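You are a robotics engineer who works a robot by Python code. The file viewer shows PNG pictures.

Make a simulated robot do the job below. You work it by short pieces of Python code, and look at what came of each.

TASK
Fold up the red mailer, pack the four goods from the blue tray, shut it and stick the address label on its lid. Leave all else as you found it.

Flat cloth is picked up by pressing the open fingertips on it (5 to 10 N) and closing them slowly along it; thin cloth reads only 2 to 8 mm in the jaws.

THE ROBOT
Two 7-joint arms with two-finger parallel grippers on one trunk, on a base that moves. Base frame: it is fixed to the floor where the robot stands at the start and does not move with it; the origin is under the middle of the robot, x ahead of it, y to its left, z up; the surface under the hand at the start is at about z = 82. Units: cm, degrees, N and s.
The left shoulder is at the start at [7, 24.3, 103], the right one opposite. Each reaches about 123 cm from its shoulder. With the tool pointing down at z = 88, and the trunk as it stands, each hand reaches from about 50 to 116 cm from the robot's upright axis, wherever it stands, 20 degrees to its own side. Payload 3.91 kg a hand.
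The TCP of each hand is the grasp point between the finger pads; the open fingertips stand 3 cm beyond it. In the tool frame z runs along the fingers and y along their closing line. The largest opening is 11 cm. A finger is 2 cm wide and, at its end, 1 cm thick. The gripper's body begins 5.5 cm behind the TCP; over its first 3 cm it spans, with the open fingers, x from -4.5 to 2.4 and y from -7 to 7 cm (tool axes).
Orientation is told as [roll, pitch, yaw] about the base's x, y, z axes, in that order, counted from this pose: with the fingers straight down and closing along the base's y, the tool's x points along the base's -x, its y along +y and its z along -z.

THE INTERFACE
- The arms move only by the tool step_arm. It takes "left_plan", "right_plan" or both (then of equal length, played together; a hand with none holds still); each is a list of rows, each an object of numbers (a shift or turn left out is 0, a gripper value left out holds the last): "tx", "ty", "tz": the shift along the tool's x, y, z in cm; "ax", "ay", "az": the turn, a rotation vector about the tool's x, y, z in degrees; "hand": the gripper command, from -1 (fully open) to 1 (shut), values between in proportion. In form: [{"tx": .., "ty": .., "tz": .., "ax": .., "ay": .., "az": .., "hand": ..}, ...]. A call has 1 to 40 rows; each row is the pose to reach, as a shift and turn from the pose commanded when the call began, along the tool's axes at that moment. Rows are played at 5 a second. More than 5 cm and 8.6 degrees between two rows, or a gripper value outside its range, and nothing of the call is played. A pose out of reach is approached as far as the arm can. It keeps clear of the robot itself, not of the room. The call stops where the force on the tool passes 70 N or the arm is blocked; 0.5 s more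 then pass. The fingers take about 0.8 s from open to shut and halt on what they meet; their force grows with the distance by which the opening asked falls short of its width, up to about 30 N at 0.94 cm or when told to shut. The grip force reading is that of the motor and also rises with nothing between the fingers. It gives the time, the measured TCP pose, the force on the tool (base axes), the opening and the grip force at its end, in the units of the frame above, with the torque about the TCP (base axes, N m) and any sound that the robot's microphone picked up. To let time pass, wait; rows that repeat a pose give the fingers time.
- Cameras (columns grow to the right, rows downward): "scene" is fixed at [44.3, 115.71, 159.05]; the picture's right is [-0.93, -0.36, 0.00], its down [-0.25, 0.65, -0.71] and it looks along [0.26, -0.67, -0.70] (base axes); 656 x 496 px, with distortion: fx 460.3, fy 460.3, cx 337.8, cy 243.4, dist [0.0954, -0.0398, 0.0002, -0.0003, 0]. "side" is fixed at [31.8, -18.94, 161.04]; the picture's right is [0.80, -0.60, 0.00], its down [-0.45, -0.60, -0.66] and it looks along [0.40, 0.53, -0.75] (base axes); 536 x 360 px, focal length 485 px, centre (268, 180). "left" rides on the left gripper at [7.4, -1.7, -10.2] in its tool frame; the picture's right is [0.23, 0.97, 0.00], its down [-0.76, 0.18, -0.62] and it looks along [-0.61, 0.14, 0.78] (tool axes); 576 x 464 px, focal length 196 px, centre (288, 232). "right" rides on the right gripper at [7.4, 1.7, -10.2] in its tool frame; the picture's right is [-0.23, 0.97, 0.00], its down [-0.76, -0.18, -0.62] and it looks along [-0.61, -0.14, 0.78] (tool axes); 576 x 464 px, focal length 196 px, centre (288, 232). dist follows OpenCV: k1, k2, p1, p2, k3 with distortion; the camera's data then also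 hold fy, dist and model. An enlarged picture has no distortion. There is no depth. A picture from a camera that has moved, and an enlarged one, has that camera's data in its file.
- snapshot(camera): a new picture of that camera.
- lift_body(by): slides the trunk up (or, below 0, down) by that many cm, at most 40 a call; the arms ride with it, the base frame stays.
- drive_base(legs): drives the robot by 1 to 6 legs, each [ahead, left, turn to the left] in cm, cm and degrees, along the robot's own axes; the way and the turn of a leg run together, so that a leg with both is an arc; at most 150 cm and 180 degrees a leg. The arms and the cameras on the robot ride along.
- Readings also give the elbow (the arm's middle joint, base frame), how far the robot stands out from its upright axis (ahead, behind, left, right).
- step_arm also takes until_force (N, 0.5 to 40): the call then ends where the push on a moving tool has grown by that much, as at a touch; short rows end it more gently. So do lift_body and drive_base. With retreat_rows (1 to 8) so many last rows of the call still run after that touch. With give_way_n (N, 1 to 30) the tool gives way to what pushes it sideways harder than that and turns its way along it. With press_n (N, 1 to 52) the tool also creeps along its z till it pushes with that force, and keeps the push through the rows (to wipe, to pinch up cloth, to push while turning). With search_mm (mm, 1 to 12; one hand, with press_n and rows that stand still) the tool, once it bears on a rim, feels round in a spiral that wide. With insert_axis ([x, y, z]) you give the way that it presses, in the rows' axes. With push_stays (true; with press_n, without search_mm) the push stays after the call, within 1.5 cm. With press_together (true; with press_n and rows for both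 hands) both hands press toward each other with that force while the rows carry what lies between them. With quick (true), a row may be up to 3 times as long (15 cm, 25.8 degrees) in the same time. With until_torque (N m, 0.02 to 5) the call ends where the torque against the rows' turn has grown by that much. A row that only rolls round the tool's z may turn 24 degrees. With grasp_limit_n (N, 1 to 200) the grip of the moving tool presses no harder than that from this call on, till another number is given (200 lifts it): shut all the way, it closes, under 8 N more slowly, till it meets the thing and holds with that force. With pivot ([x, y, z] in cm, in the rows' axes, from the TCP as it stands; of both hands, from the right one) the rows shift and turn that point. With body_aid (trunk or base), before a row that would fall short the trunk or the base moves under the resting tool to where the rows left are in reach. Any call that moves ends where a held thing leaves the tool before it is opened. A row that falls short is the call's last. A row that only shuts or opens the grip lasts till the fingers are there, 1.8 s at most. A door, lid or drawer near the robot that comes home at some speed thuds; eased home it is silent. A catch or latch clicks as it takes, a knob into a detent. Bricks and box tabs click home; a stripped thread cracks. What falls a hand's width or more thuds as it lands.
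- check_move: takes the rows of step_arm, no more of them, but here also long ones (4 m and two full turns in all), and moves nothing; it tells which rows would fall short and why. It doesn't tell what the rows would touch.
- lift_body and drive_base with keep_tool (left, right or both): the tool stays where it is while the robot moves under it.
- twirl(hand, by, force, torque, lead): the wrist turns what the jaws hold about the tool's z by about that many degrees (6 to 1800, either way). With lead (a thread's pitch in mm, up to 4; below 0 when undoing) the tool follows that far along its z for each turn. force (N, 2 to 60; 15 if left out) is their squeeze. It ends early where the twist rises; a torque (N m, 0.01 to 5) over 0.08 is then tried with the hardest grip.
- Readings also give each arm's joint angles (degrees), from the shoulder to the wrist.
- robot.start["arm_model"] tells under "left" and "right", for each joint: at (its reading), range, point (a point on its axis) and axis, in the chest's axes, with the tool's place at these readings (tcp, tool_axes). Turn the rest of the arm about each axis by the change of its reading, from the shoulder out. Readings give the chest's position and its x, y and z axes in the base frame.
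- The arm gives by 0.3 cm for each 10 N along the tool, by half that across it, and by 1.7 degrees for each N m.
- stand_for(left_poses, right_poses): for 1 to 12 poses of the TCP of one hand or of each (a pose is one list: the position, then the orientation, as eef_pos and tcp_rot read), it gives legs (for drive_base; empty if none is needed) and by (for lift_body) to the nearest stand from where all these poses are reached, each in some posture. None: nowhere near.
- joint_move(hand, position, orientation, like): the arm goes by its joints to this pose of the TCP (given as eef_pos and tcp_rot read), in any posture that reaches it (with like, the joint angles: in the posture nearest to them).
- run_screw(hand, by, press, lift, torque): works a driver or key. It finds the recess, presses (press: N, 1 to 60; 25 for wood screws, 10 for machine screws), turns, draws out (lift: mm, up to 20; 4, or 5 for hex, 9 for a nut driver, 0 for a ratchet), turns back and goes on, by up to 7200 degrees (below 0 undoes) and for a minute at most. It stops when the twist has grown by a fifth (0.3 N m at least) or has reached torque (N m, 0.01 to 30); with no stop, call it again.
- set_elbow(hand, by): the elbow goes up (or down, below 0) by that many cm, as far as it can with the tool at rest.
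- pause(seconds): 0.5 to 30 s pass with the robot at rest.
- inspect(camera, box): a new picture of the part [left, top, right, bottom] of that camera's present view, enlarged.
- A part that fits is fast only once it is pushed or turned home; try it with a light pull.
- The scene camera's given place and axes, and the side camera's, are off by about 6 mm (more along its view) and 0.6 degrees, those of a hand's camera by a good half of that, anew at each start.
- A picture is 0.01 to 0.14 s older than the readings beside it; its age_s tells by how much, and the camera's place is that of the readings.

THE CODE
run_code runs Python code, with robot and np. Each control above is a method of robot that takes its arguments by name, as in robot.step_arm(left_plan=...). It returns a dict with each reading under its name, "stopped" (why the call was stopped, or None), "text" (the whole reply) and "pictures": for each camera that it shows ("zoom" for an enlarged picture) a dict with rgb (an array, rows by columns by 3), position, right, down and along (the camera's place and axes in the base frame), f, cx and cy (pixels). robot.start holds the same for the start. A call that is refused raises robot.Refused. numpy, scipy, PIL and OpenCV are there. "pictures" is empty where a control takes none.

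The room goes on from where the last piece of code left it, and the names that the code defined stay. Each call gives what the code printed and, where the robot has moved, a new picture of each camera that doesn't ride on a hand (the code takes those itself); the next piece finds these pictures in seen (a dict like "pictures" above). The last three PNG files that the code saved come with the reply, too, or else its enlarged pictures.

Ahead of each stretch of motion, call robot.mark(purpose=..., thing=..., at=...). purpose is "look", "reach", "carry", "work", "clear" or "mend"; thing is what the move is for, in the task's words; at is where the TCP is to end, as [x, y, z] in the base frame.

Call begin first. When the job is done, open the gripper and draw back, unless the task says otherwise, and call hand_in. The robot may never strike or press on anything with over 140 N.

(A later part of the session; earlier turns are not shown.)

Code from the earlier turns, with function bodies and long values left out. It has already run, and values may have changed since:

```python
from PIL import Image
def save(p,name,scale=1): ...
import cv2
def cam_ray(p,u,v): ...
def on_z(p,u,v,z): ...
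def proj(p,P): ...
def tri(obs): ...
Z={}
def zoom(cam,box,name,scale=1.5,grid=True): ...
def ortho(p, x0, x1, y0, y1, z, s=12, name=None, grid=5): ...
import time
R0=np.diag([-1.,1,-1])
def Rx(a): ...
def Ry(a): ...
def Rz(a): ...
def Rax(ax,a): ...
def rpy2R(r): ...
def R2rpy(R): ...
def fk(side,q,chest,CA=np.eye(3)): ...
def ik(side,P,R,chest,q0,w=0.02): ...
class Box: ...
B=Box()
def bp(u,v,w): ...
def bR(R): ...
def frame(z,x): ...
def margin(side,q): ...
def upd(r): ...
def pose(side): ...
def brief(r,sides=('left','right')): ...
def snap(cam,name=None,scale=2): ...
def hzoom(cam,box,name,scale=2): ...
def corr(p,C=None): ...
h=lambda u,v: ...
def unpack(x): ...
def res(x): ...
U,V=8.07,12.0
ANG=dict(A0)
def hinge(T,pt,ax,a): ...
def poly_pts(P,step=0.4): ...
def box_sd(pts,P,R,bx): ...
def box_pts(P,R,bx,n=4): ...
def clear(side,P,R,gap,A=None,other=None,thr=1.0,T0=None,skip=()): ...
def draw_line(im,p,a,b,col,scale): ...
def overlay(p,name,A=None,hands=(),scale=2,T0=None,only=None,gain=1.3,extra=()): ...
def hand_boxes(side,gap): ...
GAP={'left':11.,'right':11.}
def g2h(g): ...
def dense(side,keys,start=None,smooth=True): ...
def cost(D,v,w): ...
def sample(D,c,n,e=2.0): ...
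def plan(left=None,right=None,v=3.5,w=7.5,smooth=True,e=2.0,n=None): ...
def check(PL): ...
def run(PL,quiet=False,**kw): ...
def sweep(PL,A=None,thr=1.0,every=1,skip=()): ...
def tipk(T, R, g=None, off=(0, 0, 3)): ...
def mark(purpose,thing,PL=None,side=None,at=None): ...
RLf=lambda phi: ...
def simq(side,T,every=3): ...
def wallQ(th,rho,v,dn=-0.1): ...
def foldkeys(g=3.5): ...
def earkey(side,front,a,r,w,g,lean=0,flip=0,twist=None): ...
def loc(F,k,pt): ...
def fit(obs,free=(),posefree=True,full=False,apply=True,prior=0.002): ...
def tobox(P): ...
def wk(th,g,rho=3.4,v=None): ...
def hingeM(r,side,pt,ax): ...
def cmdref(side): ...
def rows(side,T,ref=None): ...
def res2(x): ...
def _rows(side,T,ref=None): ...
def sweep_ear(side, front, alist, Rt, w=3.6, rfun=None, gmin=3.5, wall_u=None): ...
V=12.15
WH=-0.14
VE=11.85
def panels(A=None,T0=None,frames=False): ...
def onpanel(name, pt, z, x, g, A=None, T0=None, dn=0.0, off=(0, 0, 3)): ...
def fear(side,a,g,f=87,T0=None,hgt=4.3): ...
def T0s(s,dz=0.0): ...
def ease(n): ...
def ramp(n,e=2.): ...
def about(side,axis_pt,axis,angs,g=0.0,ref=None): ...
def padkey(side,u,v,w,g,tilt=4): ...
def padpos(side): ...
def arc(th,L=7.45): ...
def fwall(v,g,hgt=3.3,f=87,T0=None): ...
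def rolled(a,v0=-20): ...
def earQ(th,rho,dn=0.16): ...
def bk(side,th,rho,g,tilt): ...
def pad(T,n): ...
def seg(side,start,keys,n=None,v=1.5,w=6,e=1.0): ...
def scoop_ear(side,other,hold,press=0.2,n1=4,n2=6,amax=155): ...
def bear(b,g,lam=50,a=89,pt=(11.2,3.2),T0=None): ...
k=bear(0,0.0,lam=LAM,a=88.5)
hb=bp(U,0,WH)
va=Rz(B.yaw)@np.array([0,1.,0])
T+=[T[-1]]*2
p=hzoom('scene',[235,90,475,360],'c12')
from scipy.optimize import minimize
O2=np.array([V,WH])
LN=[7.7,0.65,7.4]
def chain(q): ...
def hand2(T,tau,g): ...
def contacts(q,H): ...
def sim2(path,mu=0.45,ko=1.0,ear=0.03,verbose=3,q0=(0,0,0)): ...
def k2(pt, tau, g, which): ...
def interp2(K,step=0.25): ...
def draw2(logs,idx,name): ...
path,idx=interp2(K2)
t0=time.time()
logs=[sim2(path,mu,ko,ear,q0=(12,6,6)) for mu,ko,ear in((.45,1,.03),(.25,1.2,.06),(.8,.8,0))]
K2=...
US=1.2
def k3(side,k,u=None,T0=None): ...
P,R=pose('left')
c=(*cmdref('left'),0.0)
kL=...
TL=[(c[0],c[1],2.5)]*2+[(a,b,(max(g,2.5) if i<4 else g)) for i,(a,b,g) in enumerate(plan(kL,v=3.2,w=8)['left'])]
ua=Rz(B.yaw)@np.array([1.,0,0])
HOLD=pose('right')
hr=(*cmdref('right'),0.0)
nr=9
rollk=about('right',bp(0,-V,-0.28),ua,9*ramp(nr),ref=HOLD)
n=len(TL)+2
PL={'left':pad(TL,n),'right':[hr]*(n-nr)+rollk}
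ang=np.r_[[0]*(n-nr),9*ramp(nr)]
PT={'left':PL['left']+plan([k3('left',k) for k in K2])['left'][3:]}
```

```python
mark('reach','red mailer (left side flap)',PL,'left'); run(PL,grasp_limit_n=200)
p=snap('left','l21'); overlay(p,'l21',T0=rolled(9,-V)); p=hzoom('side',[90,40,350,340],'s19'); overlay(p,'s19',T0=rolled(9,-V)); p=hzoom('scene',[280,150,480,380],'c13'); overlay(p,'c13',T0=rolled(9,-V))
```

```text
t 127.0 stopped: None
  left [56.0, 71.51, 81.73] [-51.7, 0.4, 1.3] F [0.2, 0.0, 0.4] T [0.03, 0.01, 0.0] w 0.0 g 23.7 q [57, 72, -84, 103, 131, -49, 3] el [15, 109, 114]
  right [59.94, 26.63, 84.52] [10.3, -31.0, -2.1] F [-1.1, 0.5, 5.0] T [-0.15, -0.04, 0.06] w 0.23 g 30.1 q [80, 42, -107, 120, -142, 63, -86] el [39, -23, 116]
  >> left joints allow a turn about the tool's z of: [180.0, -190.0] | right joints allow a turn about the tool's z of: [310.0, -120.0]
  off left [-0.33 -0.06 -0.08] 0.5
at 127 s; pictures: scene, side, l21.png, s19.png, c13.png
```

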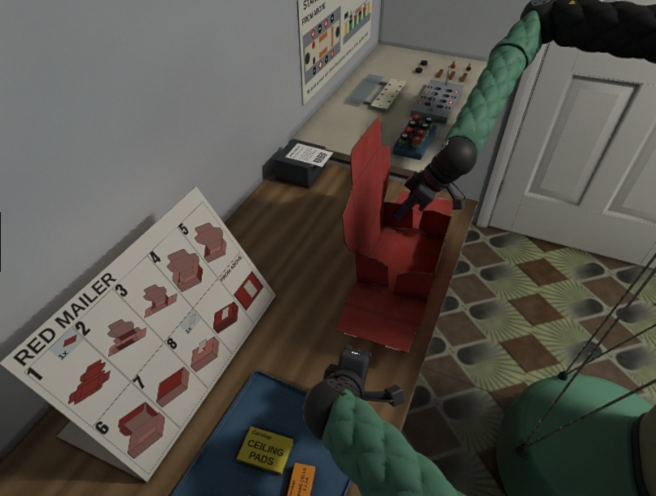

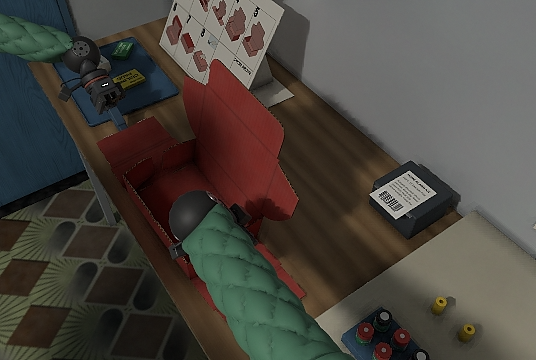

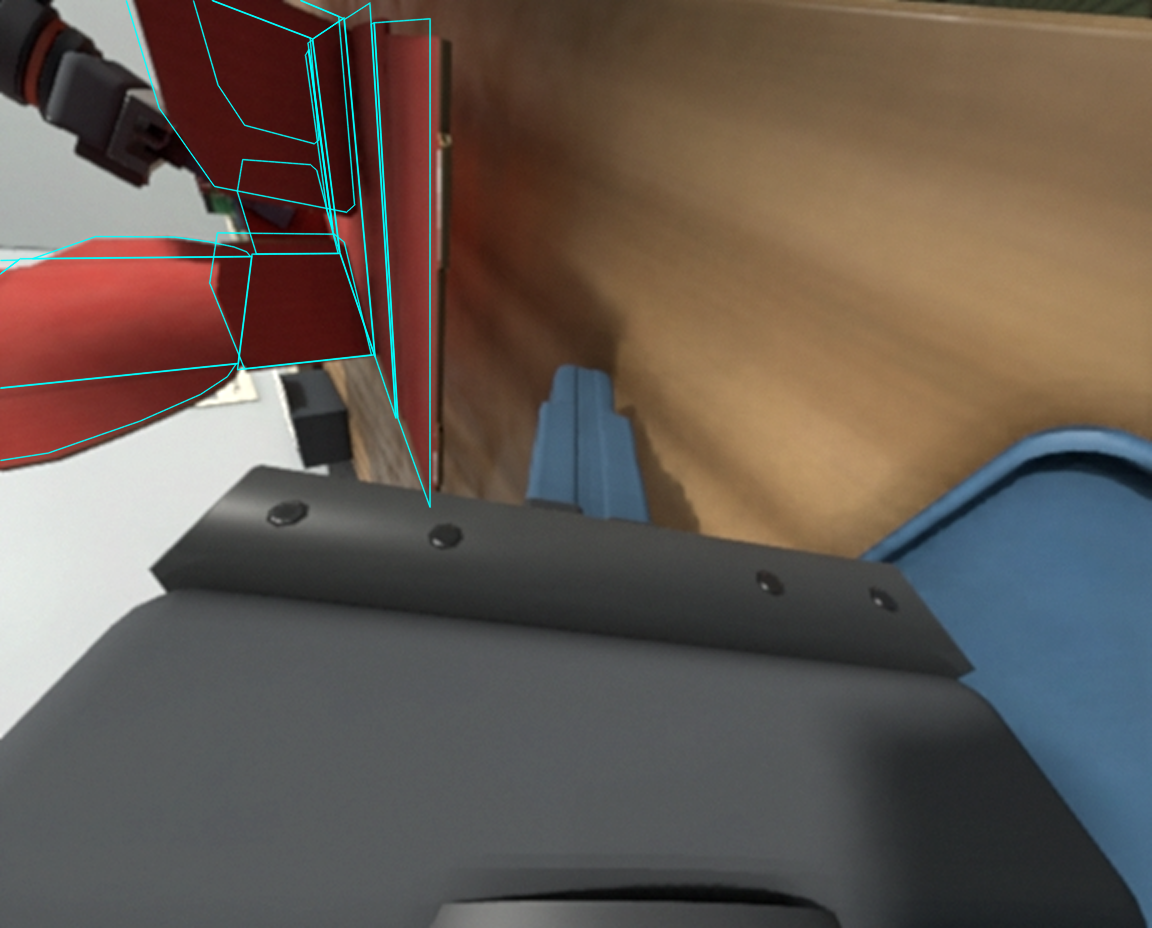

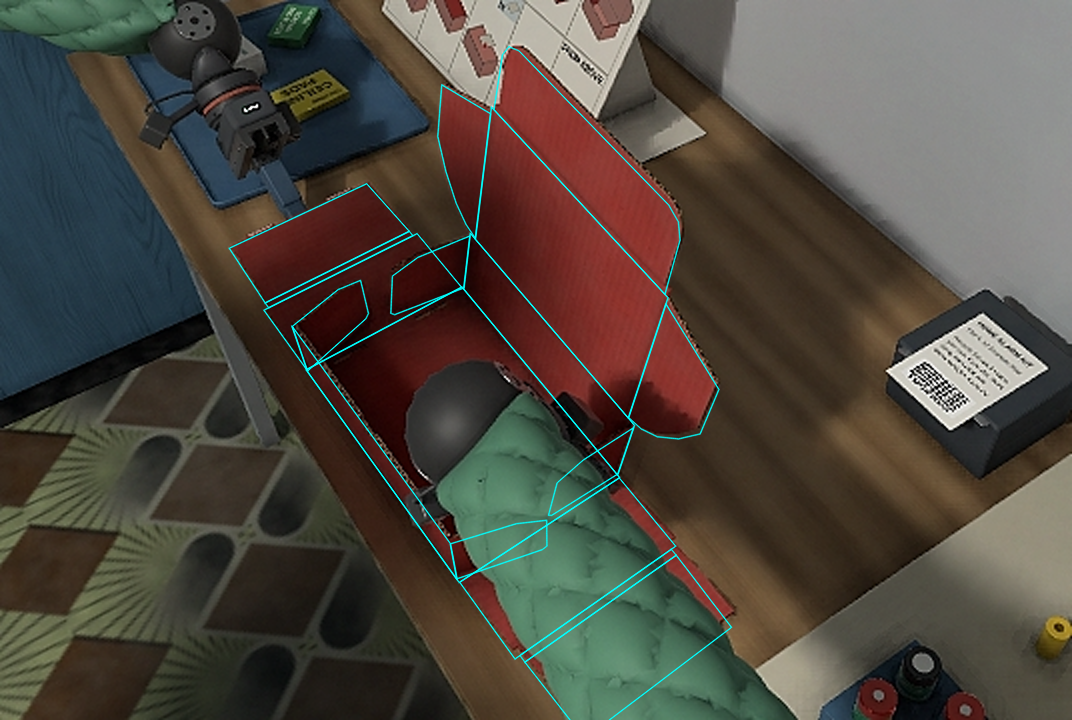

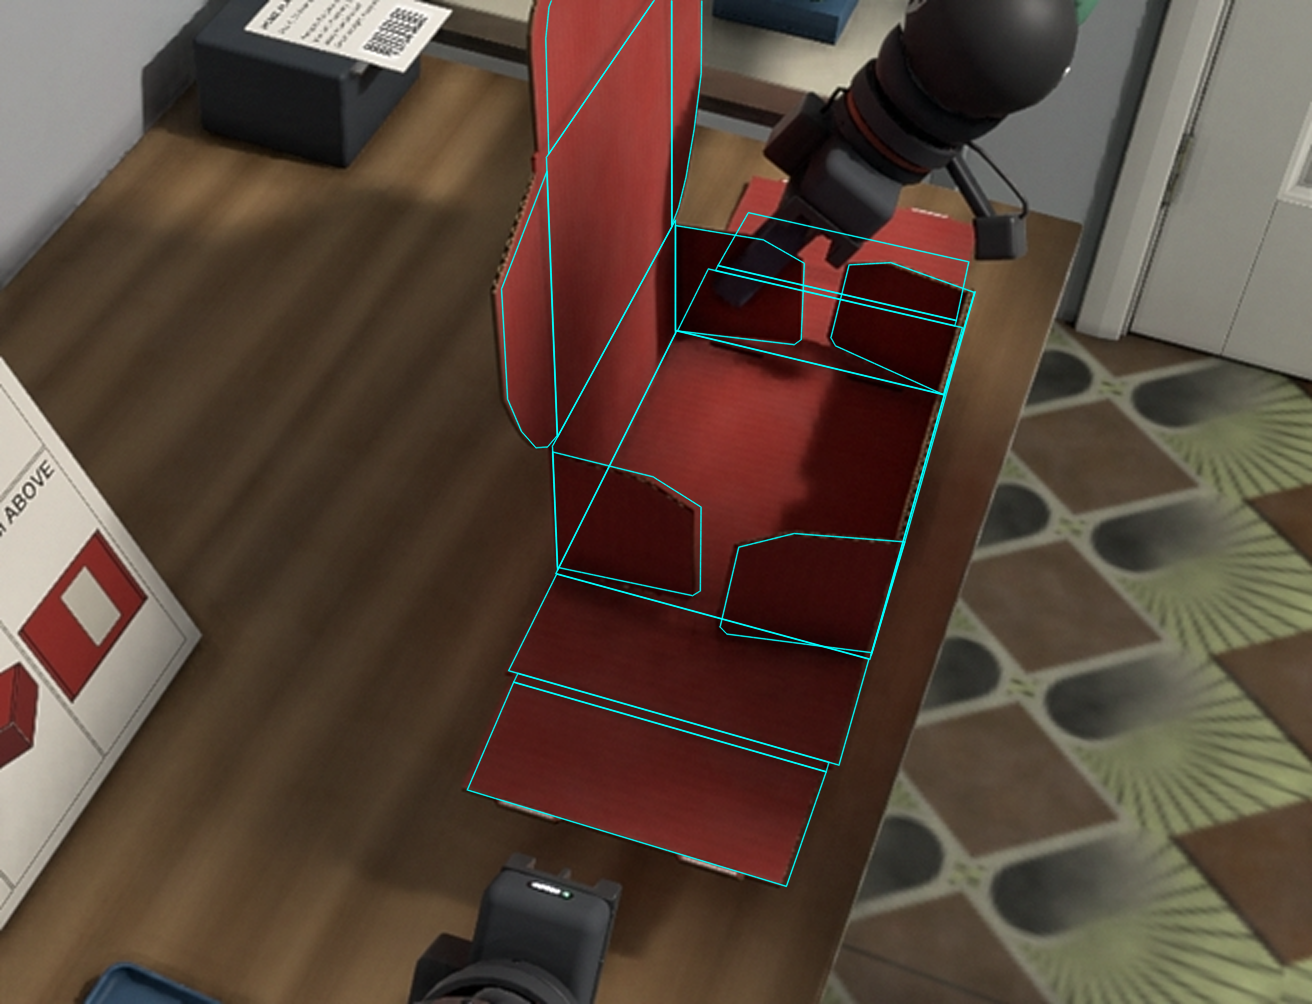

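```python
def side_raise(side,other,hold,press=0.22,n1=5,n2=7):
    cur=(*pose(side),GAP[side]); ks=[k3(side,k) for k in K2[:5]]
    T=seg(side,cur,[ks[0]],n1,e=0.8)+seg(side,ks[0],[ks[1]],n2,e=0.3)+seg(side,ks[1],ks[2:],v=1.1,e=1.0)
    o=(*cmdref(other),0.0); O=[o]*(n1-1)+seg(other,o,[(hold[0]-[0,0,press],hold[1],0.0)],n2,e=0.8)
    return {side:T+[T[-1]],other:pad(O,len(T)+1)}
PL=side_raise('left','right',HOLD); check(PL)
mark('work','red mailer (raise the left side wall)',PL,'left'); run(PL)
ANG.update(oL=42,s1L=38,s2L=35)
p=snap('left','l22'); overlay(p,'l22'); p=hzoom('side',[90,60,290,280],'s20'); overlay(p,'s20')
```

```text
23 rows: every row is in reach
t 131.8 stopped: None
  left [56.49, 60.31, 87.6] [-50.3, 0.3, 1.3] F [-1.0, 1.2, 1.0] T [-0.05, 0.0, -0.02] w 5.97 g 0.0 q [64, 67, -86, 111, 120, -44, 22] el [20, 107, 114]
  right [59.99, 27.33, 84.54] [0.6, -31.2, 3.5] F [0.1, 0.5, 9.6] T [-0.09, -0.12, 0.07] w 0.23 g 30.0 q [82, 38, -109, 119, -141, 70, -88] el [41, -21, 117]
  >> left joints allow a turn about the tool's z of: [200.0, -180.0] | right joints allow a turn about the tool's z of: [300.0, -110.0]
  off right [-0.01 -0.11  0.25] 0.3
at 132 s; pictures: scene, side, l22.png, s20.png
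```

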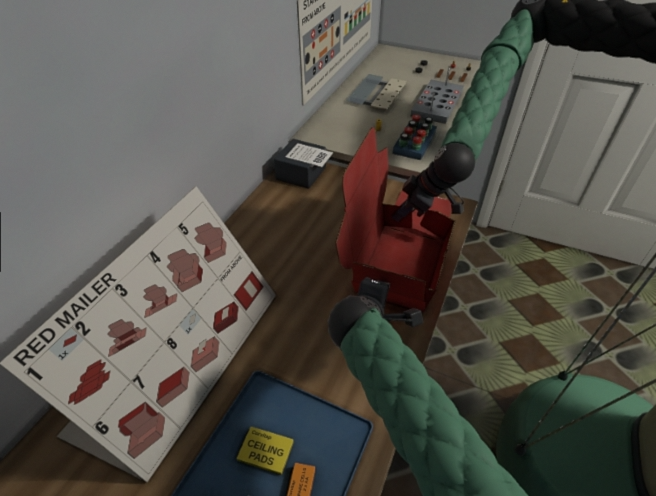

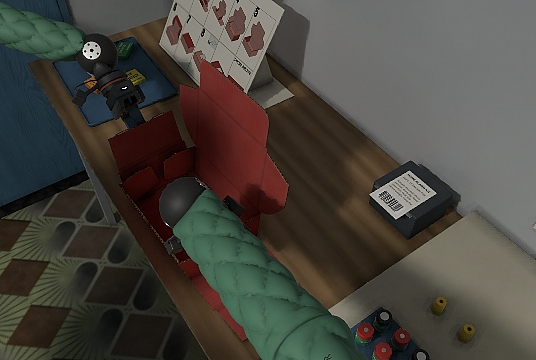

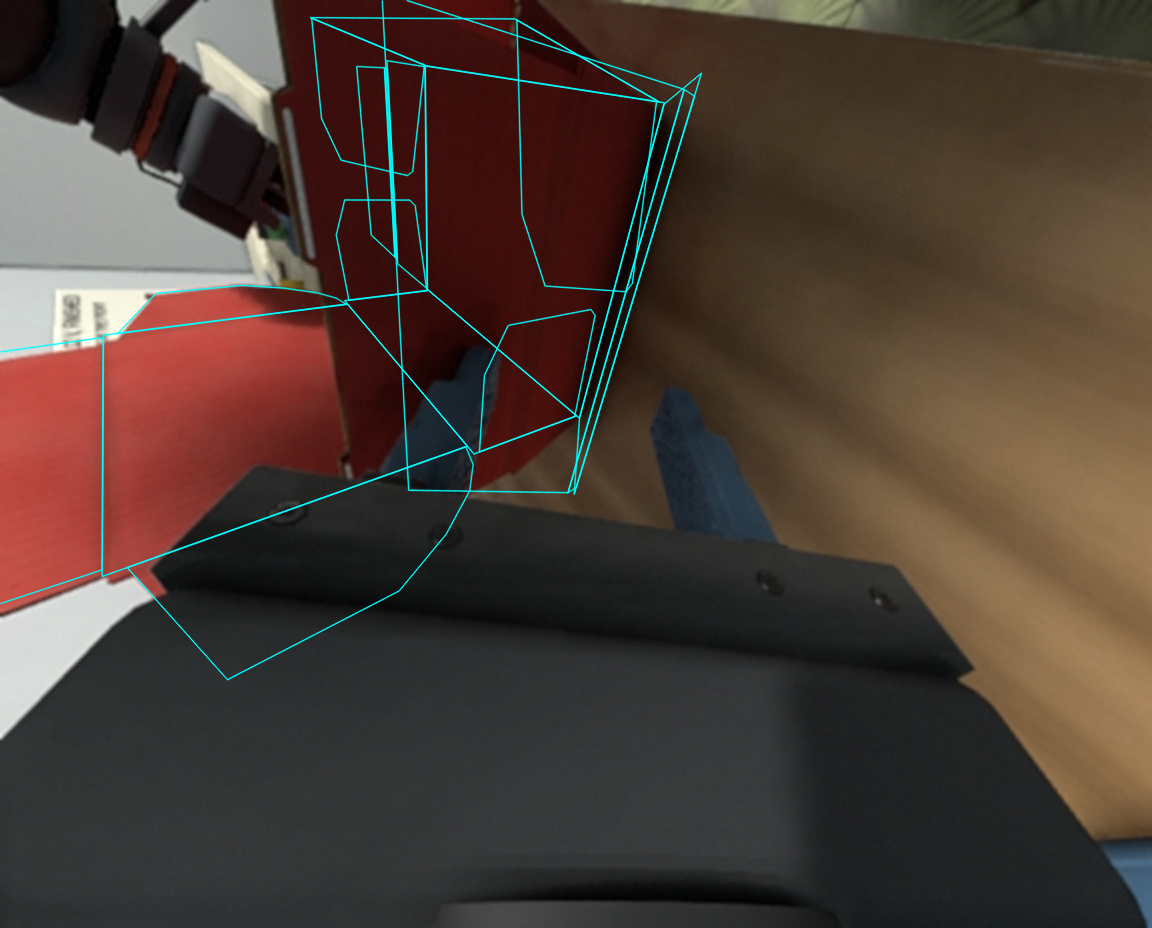

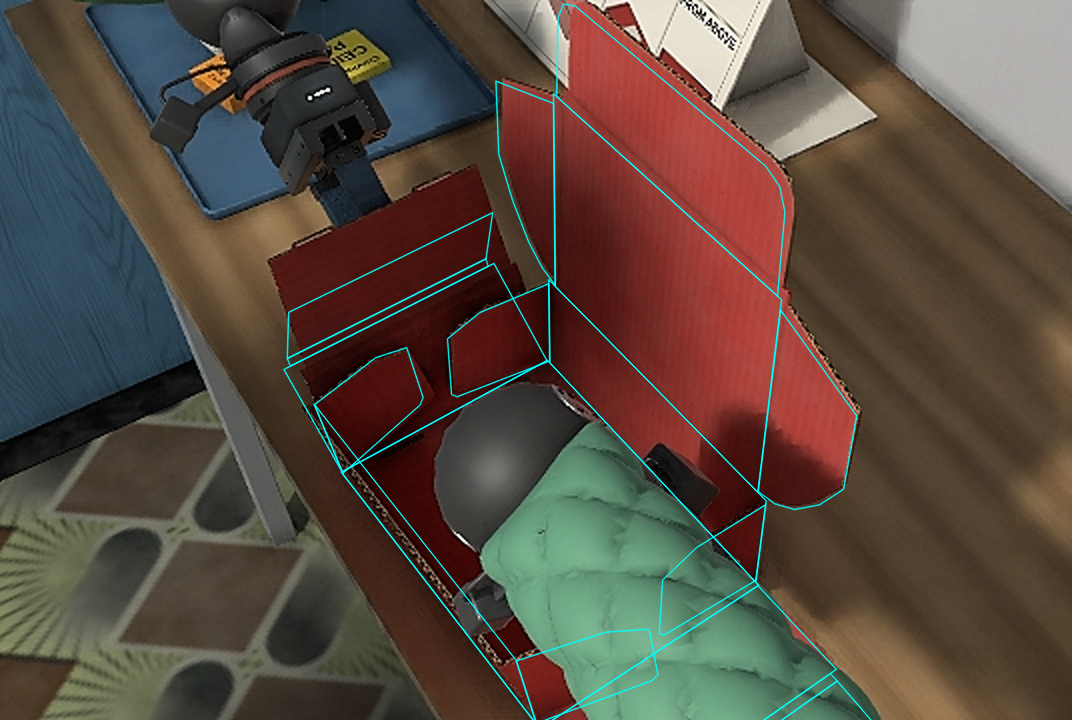

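```python
hzoom('scene',[330,220,470,340],'c14'); snap('right','r20')
ANG.update(oL=65,s1L=5,s2L=5)
fit([('s20',270,261,'s2L',(-7.28,27.88)),('s20',476,165,'s2L',(7.28,27.88)),('s20',516,263,'oL',(8.02,19.85)),('l22',514,473,'oL',(8.02,19.85)),('l22',515,45,'oL',(-8.02,19.85)),('l22',326,330,'s2L',(-7.28,27.88),(7.28,27.88)),('s20',500,662,'f',(-15.47,-11.85)),('s20',400,535,'f',(-15.47,-11.85),(-15.47,11.85)),('s20',407,349,'eFL',(-13.8,19.4)),('s20',432,396,'eFL',(-8.65,19.4)),('s20',858,410,'dR',(28,-17.8)),('s20',501,79,'dL',(28,17.8))],['oL','s1L','s2L','f','eFL','lid'],posefree=False,prior=0.02)
overlay(Z['c14'],'c14')
```

```text
pose [55.87 39.37 78.25] 1.33  {'oL': np.float64(69.2), 's1L': np.float64(6.0), 's2L': np.float64(0.7), 'f': np.float64(80.8), 'eFL': np.float64(83.1), 'lid': np.float64(-2.3)} res mm [-3.6  3.  -2.9  1.8 -1.8  2.  -3.4 -2.3 24.1 -2.4 -0.9  2.4  3.2 -0.4
 -1.2  2.4 -1.7  1.4  1.7  1.5 -0.5  0.1]
at 132 s; pictures: r20.png, c14.png
```

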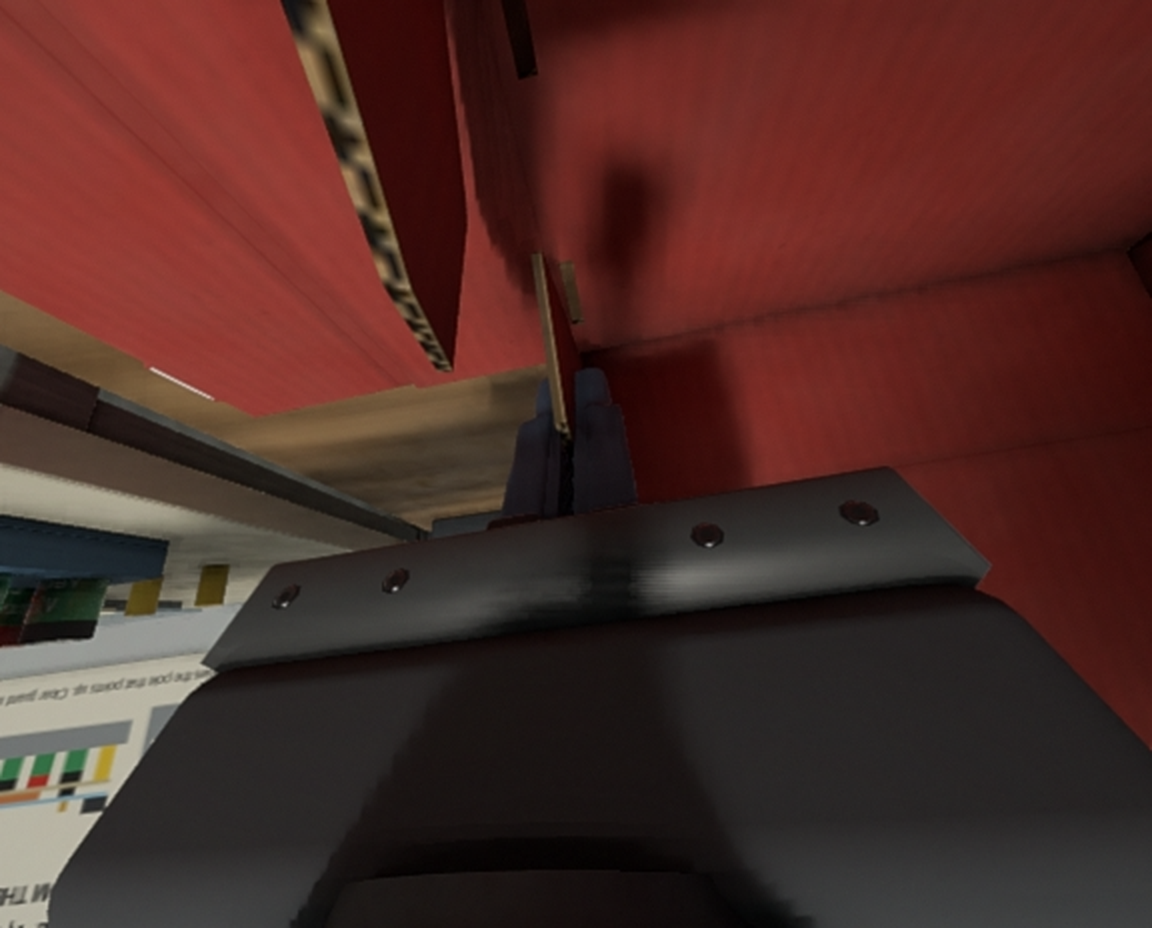

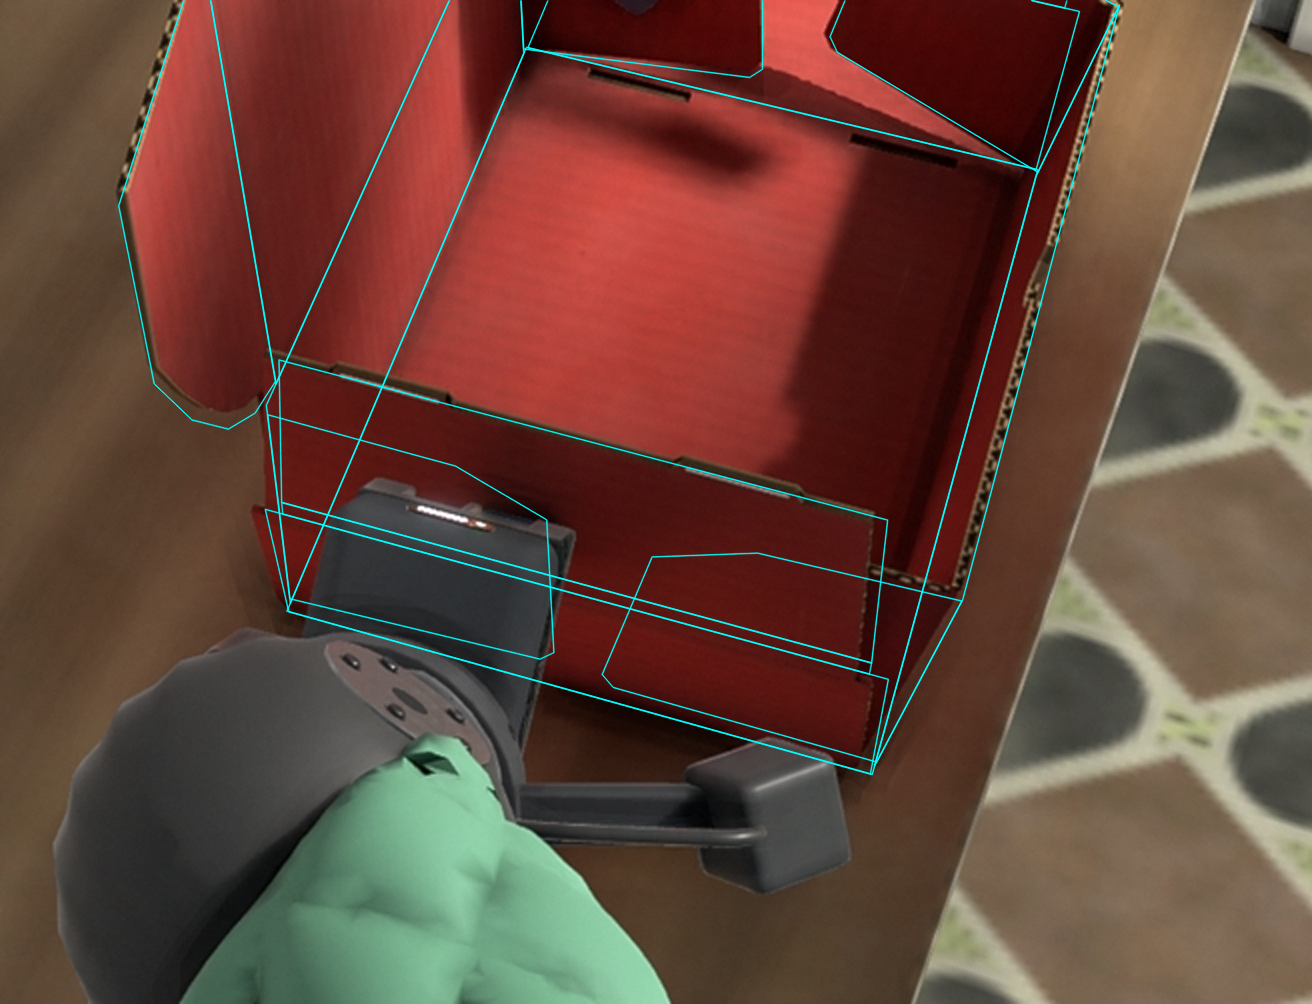

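```python
K3=[k2((13.6,12.0),68,6.0,'Bo'),k2((12.6,6.0),78,6.0,'Ap'),k2((12.34,6.2),56,6.0,'Ap'),k2((12.34,6.2),30,6.0,'Ap')]
TL=plan([k3('left',k) for k in K3],v=1.0,w=6)['left']; n=len(TL)
hb=bp(U,0,WH); va=Rz(B.yaw)@np.array([0,1.,0]); ref=cmdref('right')
TR=pad([(*ref,0.0)]*5+about('right',hb,-va,6*ramp(6),ref=ref),n)
PL={'left':TL+[TL[-1]],'right':TR+[TR[-1]]}; check(PL)
print(clear('left',*TL[-1],A={'b':89,'oL':90,'s1L':35,'s2L':35},other=('right',*TR[-1]),thr=1.2),clear('right',*TR[-1],A={'b':89,'f':85},skip=('eBR',),thr=1.0))
mark('work','red mailer (roll the left side wall over)',PL,'left'); run(PL)
ANG.update(b=89,oL=90,s1L=35,s2L=35)
p=snap('left','l23'); overlay(p,'l23'); p=hzoom('side',[90,60,290,280],'s21'); overlay(p,'s21'); p=hzoom('scene',[330,180,470,340],'c15'); overlay(p,'c15')
```

```text
18 rows: every row is in reach
['tip+1/eBL:0.1', 'tip+1/oL:0.2', 'tip+1/s1L:0.8', 'tip-1/s2L:-0.4'] ['cam/f:0.5', 'cam/eFR:0.6']
t 135.5 stopped: None
  left [57.0, 50.68, 88.73] [-30.0, -0.3, 1.5] F [-0.1, 0.6, 3.7] T [-0.11, -0.03, -0.02] w 5.98 g 0.4 q [74, 56, -92, 116, 91, -54, 57] el [29, 101, 116]
  right [59.31, 27.29, 83.99] [0.3, -37.8, 3.8] F [-0.5, 1.5, 9.1] T [-0.12, -0.25, 0.02] w 0.23 g 30.0 q [80, 38, -110, 121, -151, 72, -84] el [41, -21, 116]
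  >> left joints allow a turn about the tool's z of: [220.0, -110.0] | right joints allow a turn about the tool's z of: [290.0, -120.0]
  off left [0.19 0.05 0.18] 0.3
at 136 s; pictures: scene, side, l23.png, s21.png, c15.png
```

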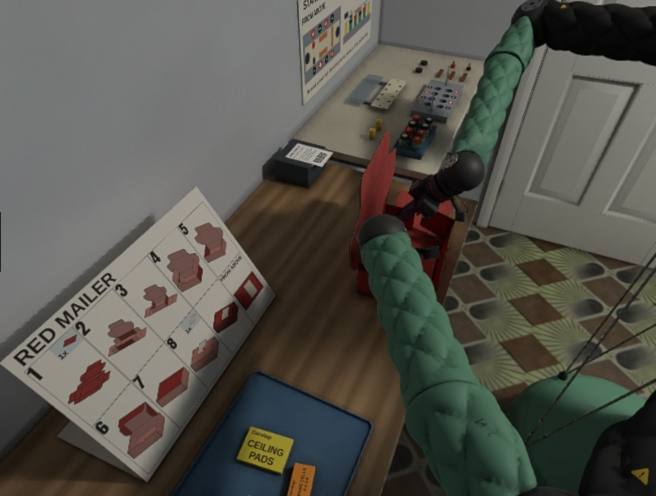

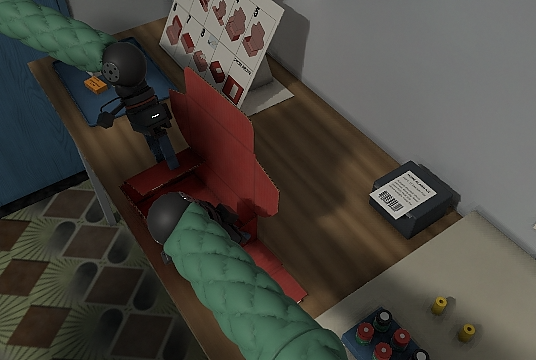

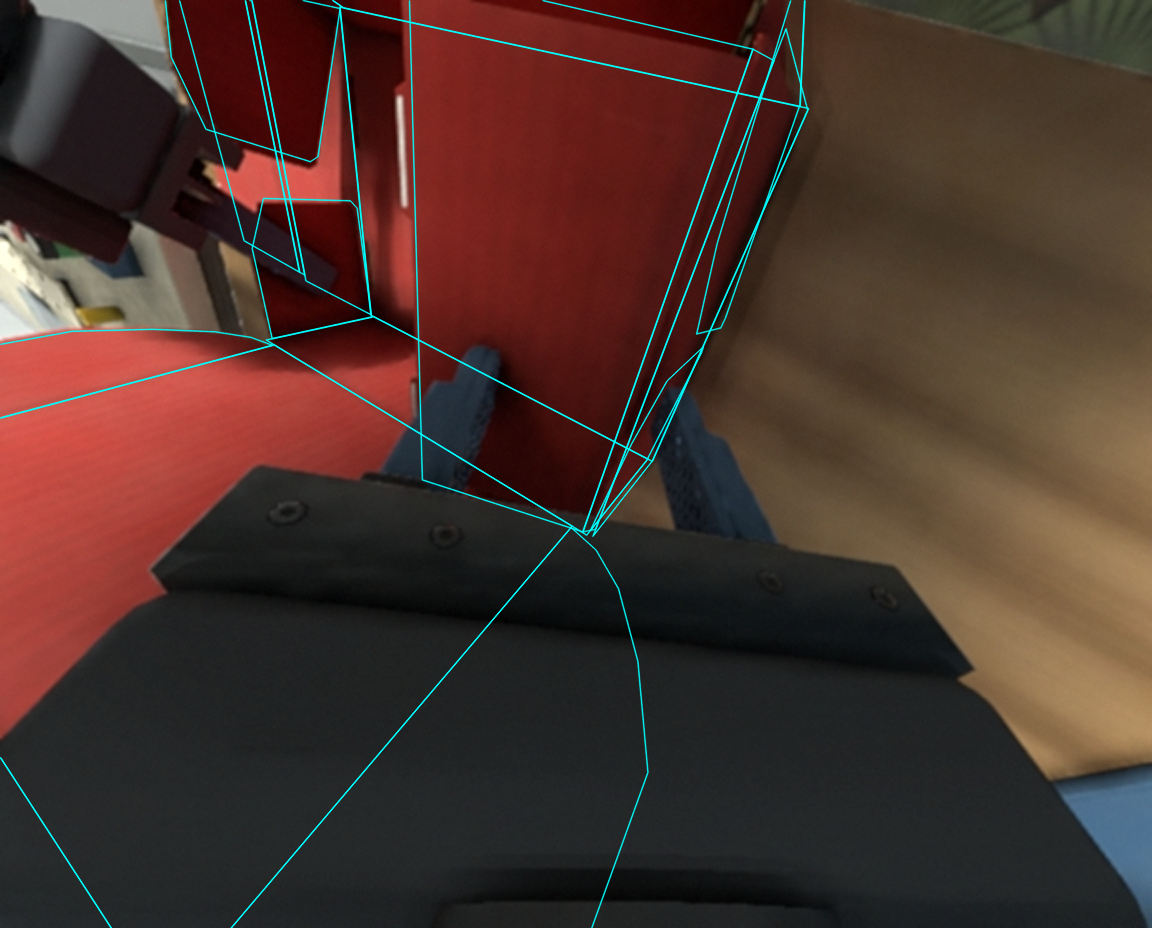

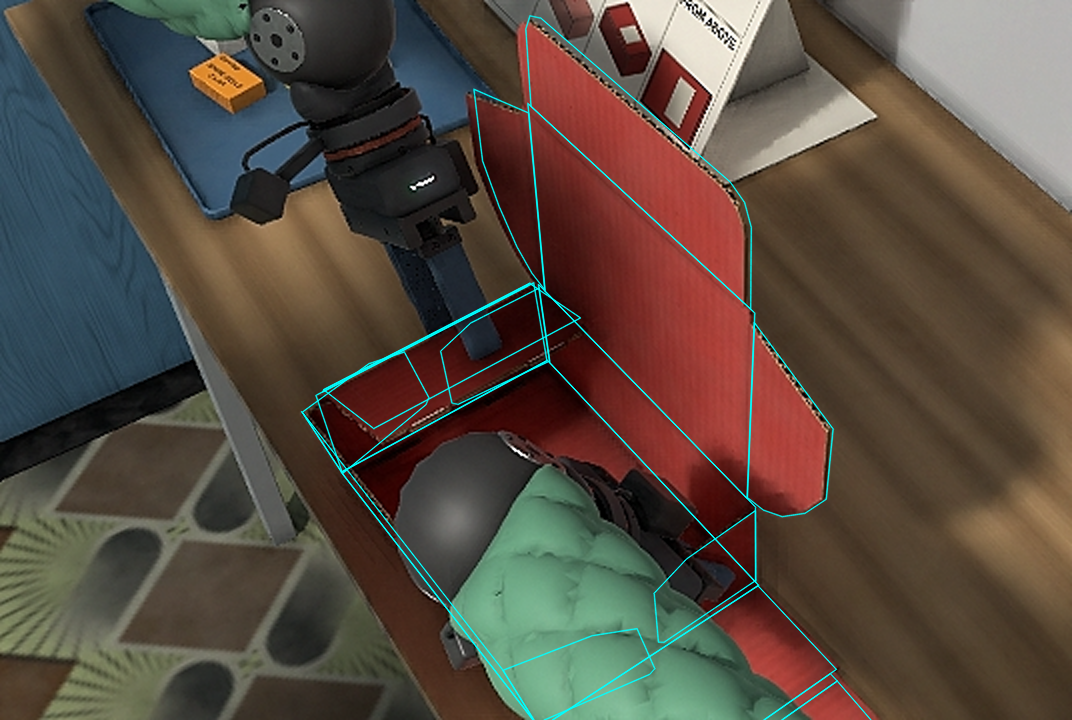

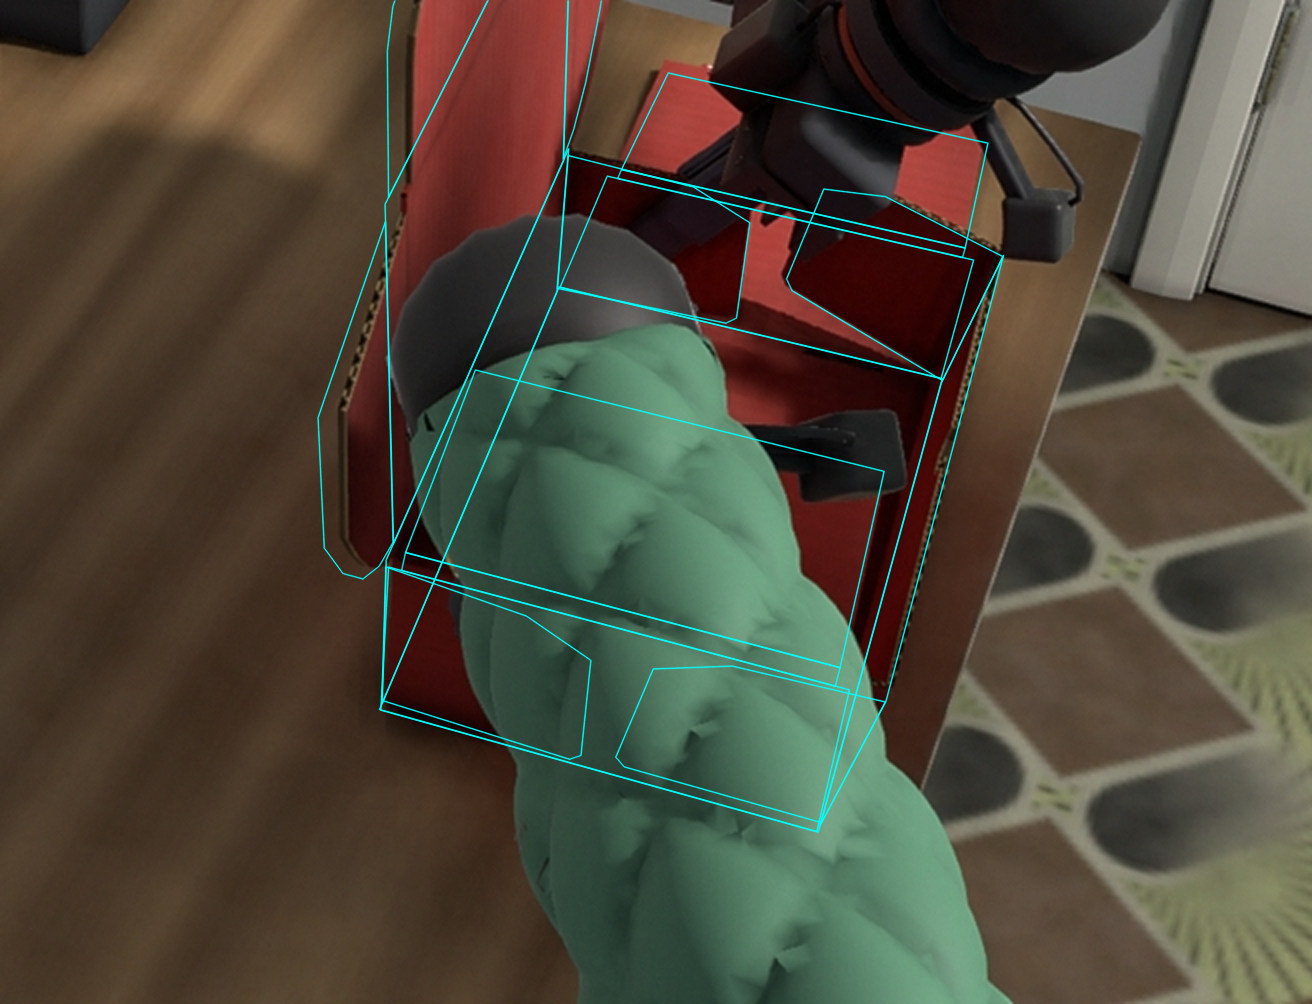

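```python
hzoom('left',[320,0,430,90],'l24'); hzoom('side',[112,150,190,215],'s22')
for n_ in ('l24','s22'): 
    im=np.array(Image.open(n_+'.png')).astype(float); Image.fromarray(np.clip(255*(im/255)**0.6,0,255).astype('uint8')).save(n_+'.png')
```

```text
at 136 s; pictures: l24.png, s22.png
```

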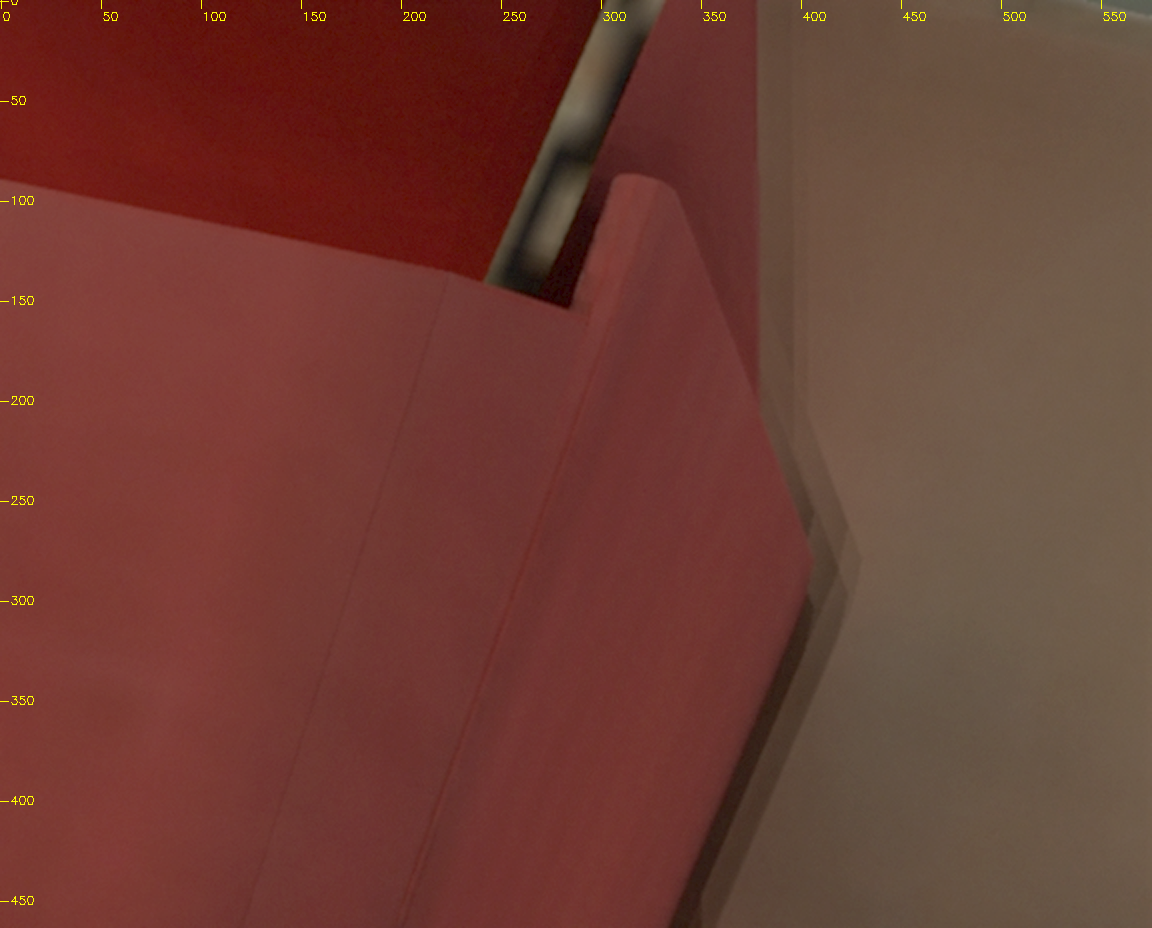

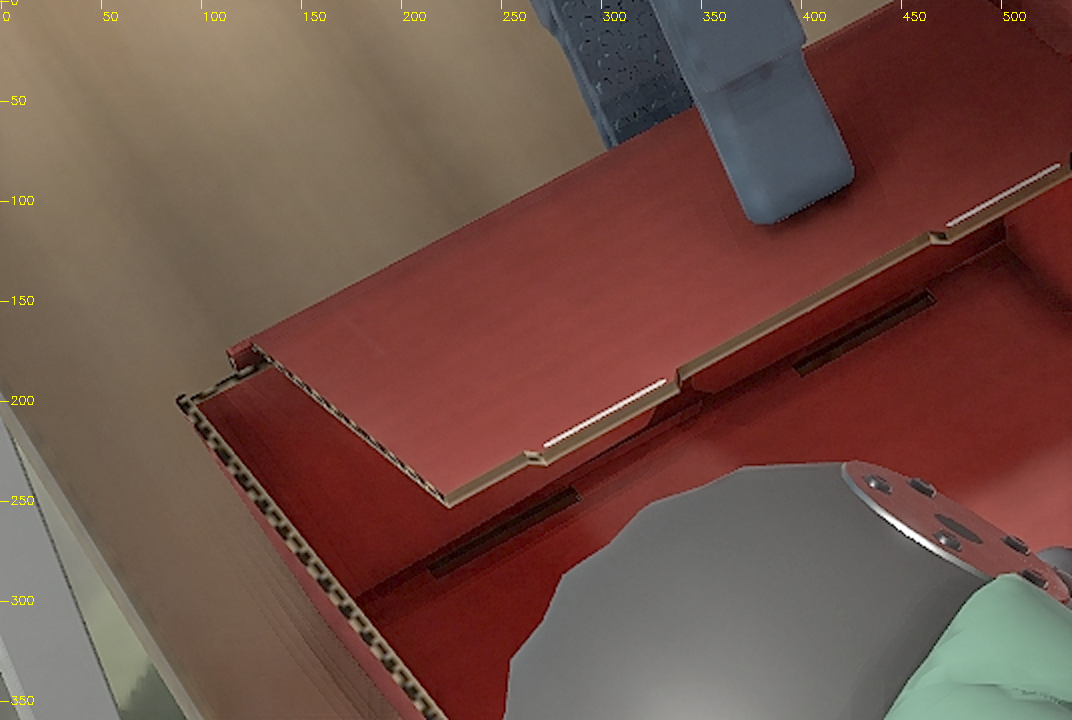

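```python
K4=[k2((12.34,5.6),12,5.8,'Ap'),k2((12.34,3.9),5,5.2,'Ap'),k2((12.34,2.6),0,3.6,'Ap'),k2((12.34,1.9),0,2.2,'Ap')]
PL=plan([k3('left',k) for k in K4],v=0.8,w=5); PL['left']+=[PL['left'][-1]]*2
mark('work','red mailer (fold the left inner wall down)',PL); r=run(PL,grasp_limit_n=22)
ANG.update(s1L=85,s2L=80)
p=hzoom('side',[100,90,230,230],'s23'); overlay(p,'s23',gain=1.8,only=['base','oL','s2L','f']); p=snap('left','l25'); overlay(p,'l25',gain=1.6,only=['base','oL','s2L','s1L','f'])
```

```text
t 138.4 stopped: None
  left [56.89, 50.55, 83.23] [0.1, 0.3, 1.6] F [0.0, -1.6, 0.5] T [-0.05, -0.03, 0.01] w 2.26 g 0.7 q [80, 46, -103, 114, 75, -75, 73] el [37, 95, 117]
  right [59.32, 27.26, 83.99] [0.3, -37.8, 3.8] F [-0.2, 0.5, 7.8] T [-0.08, -0.23, 0.02] w 0.23 g 30.1 q [80, 38, -110, 121, -150, 72, -84] el [41, -21, 116]
  >> left joints allow a turn about the tool's z of: [240.0, -100.0] | left_mean force: [-0.15, -1.35, 0.9] | right_mean force: [-0.33, 0.66, 8.43]
at 138 s; pictures: scene, side, s23.png, l25.png
```

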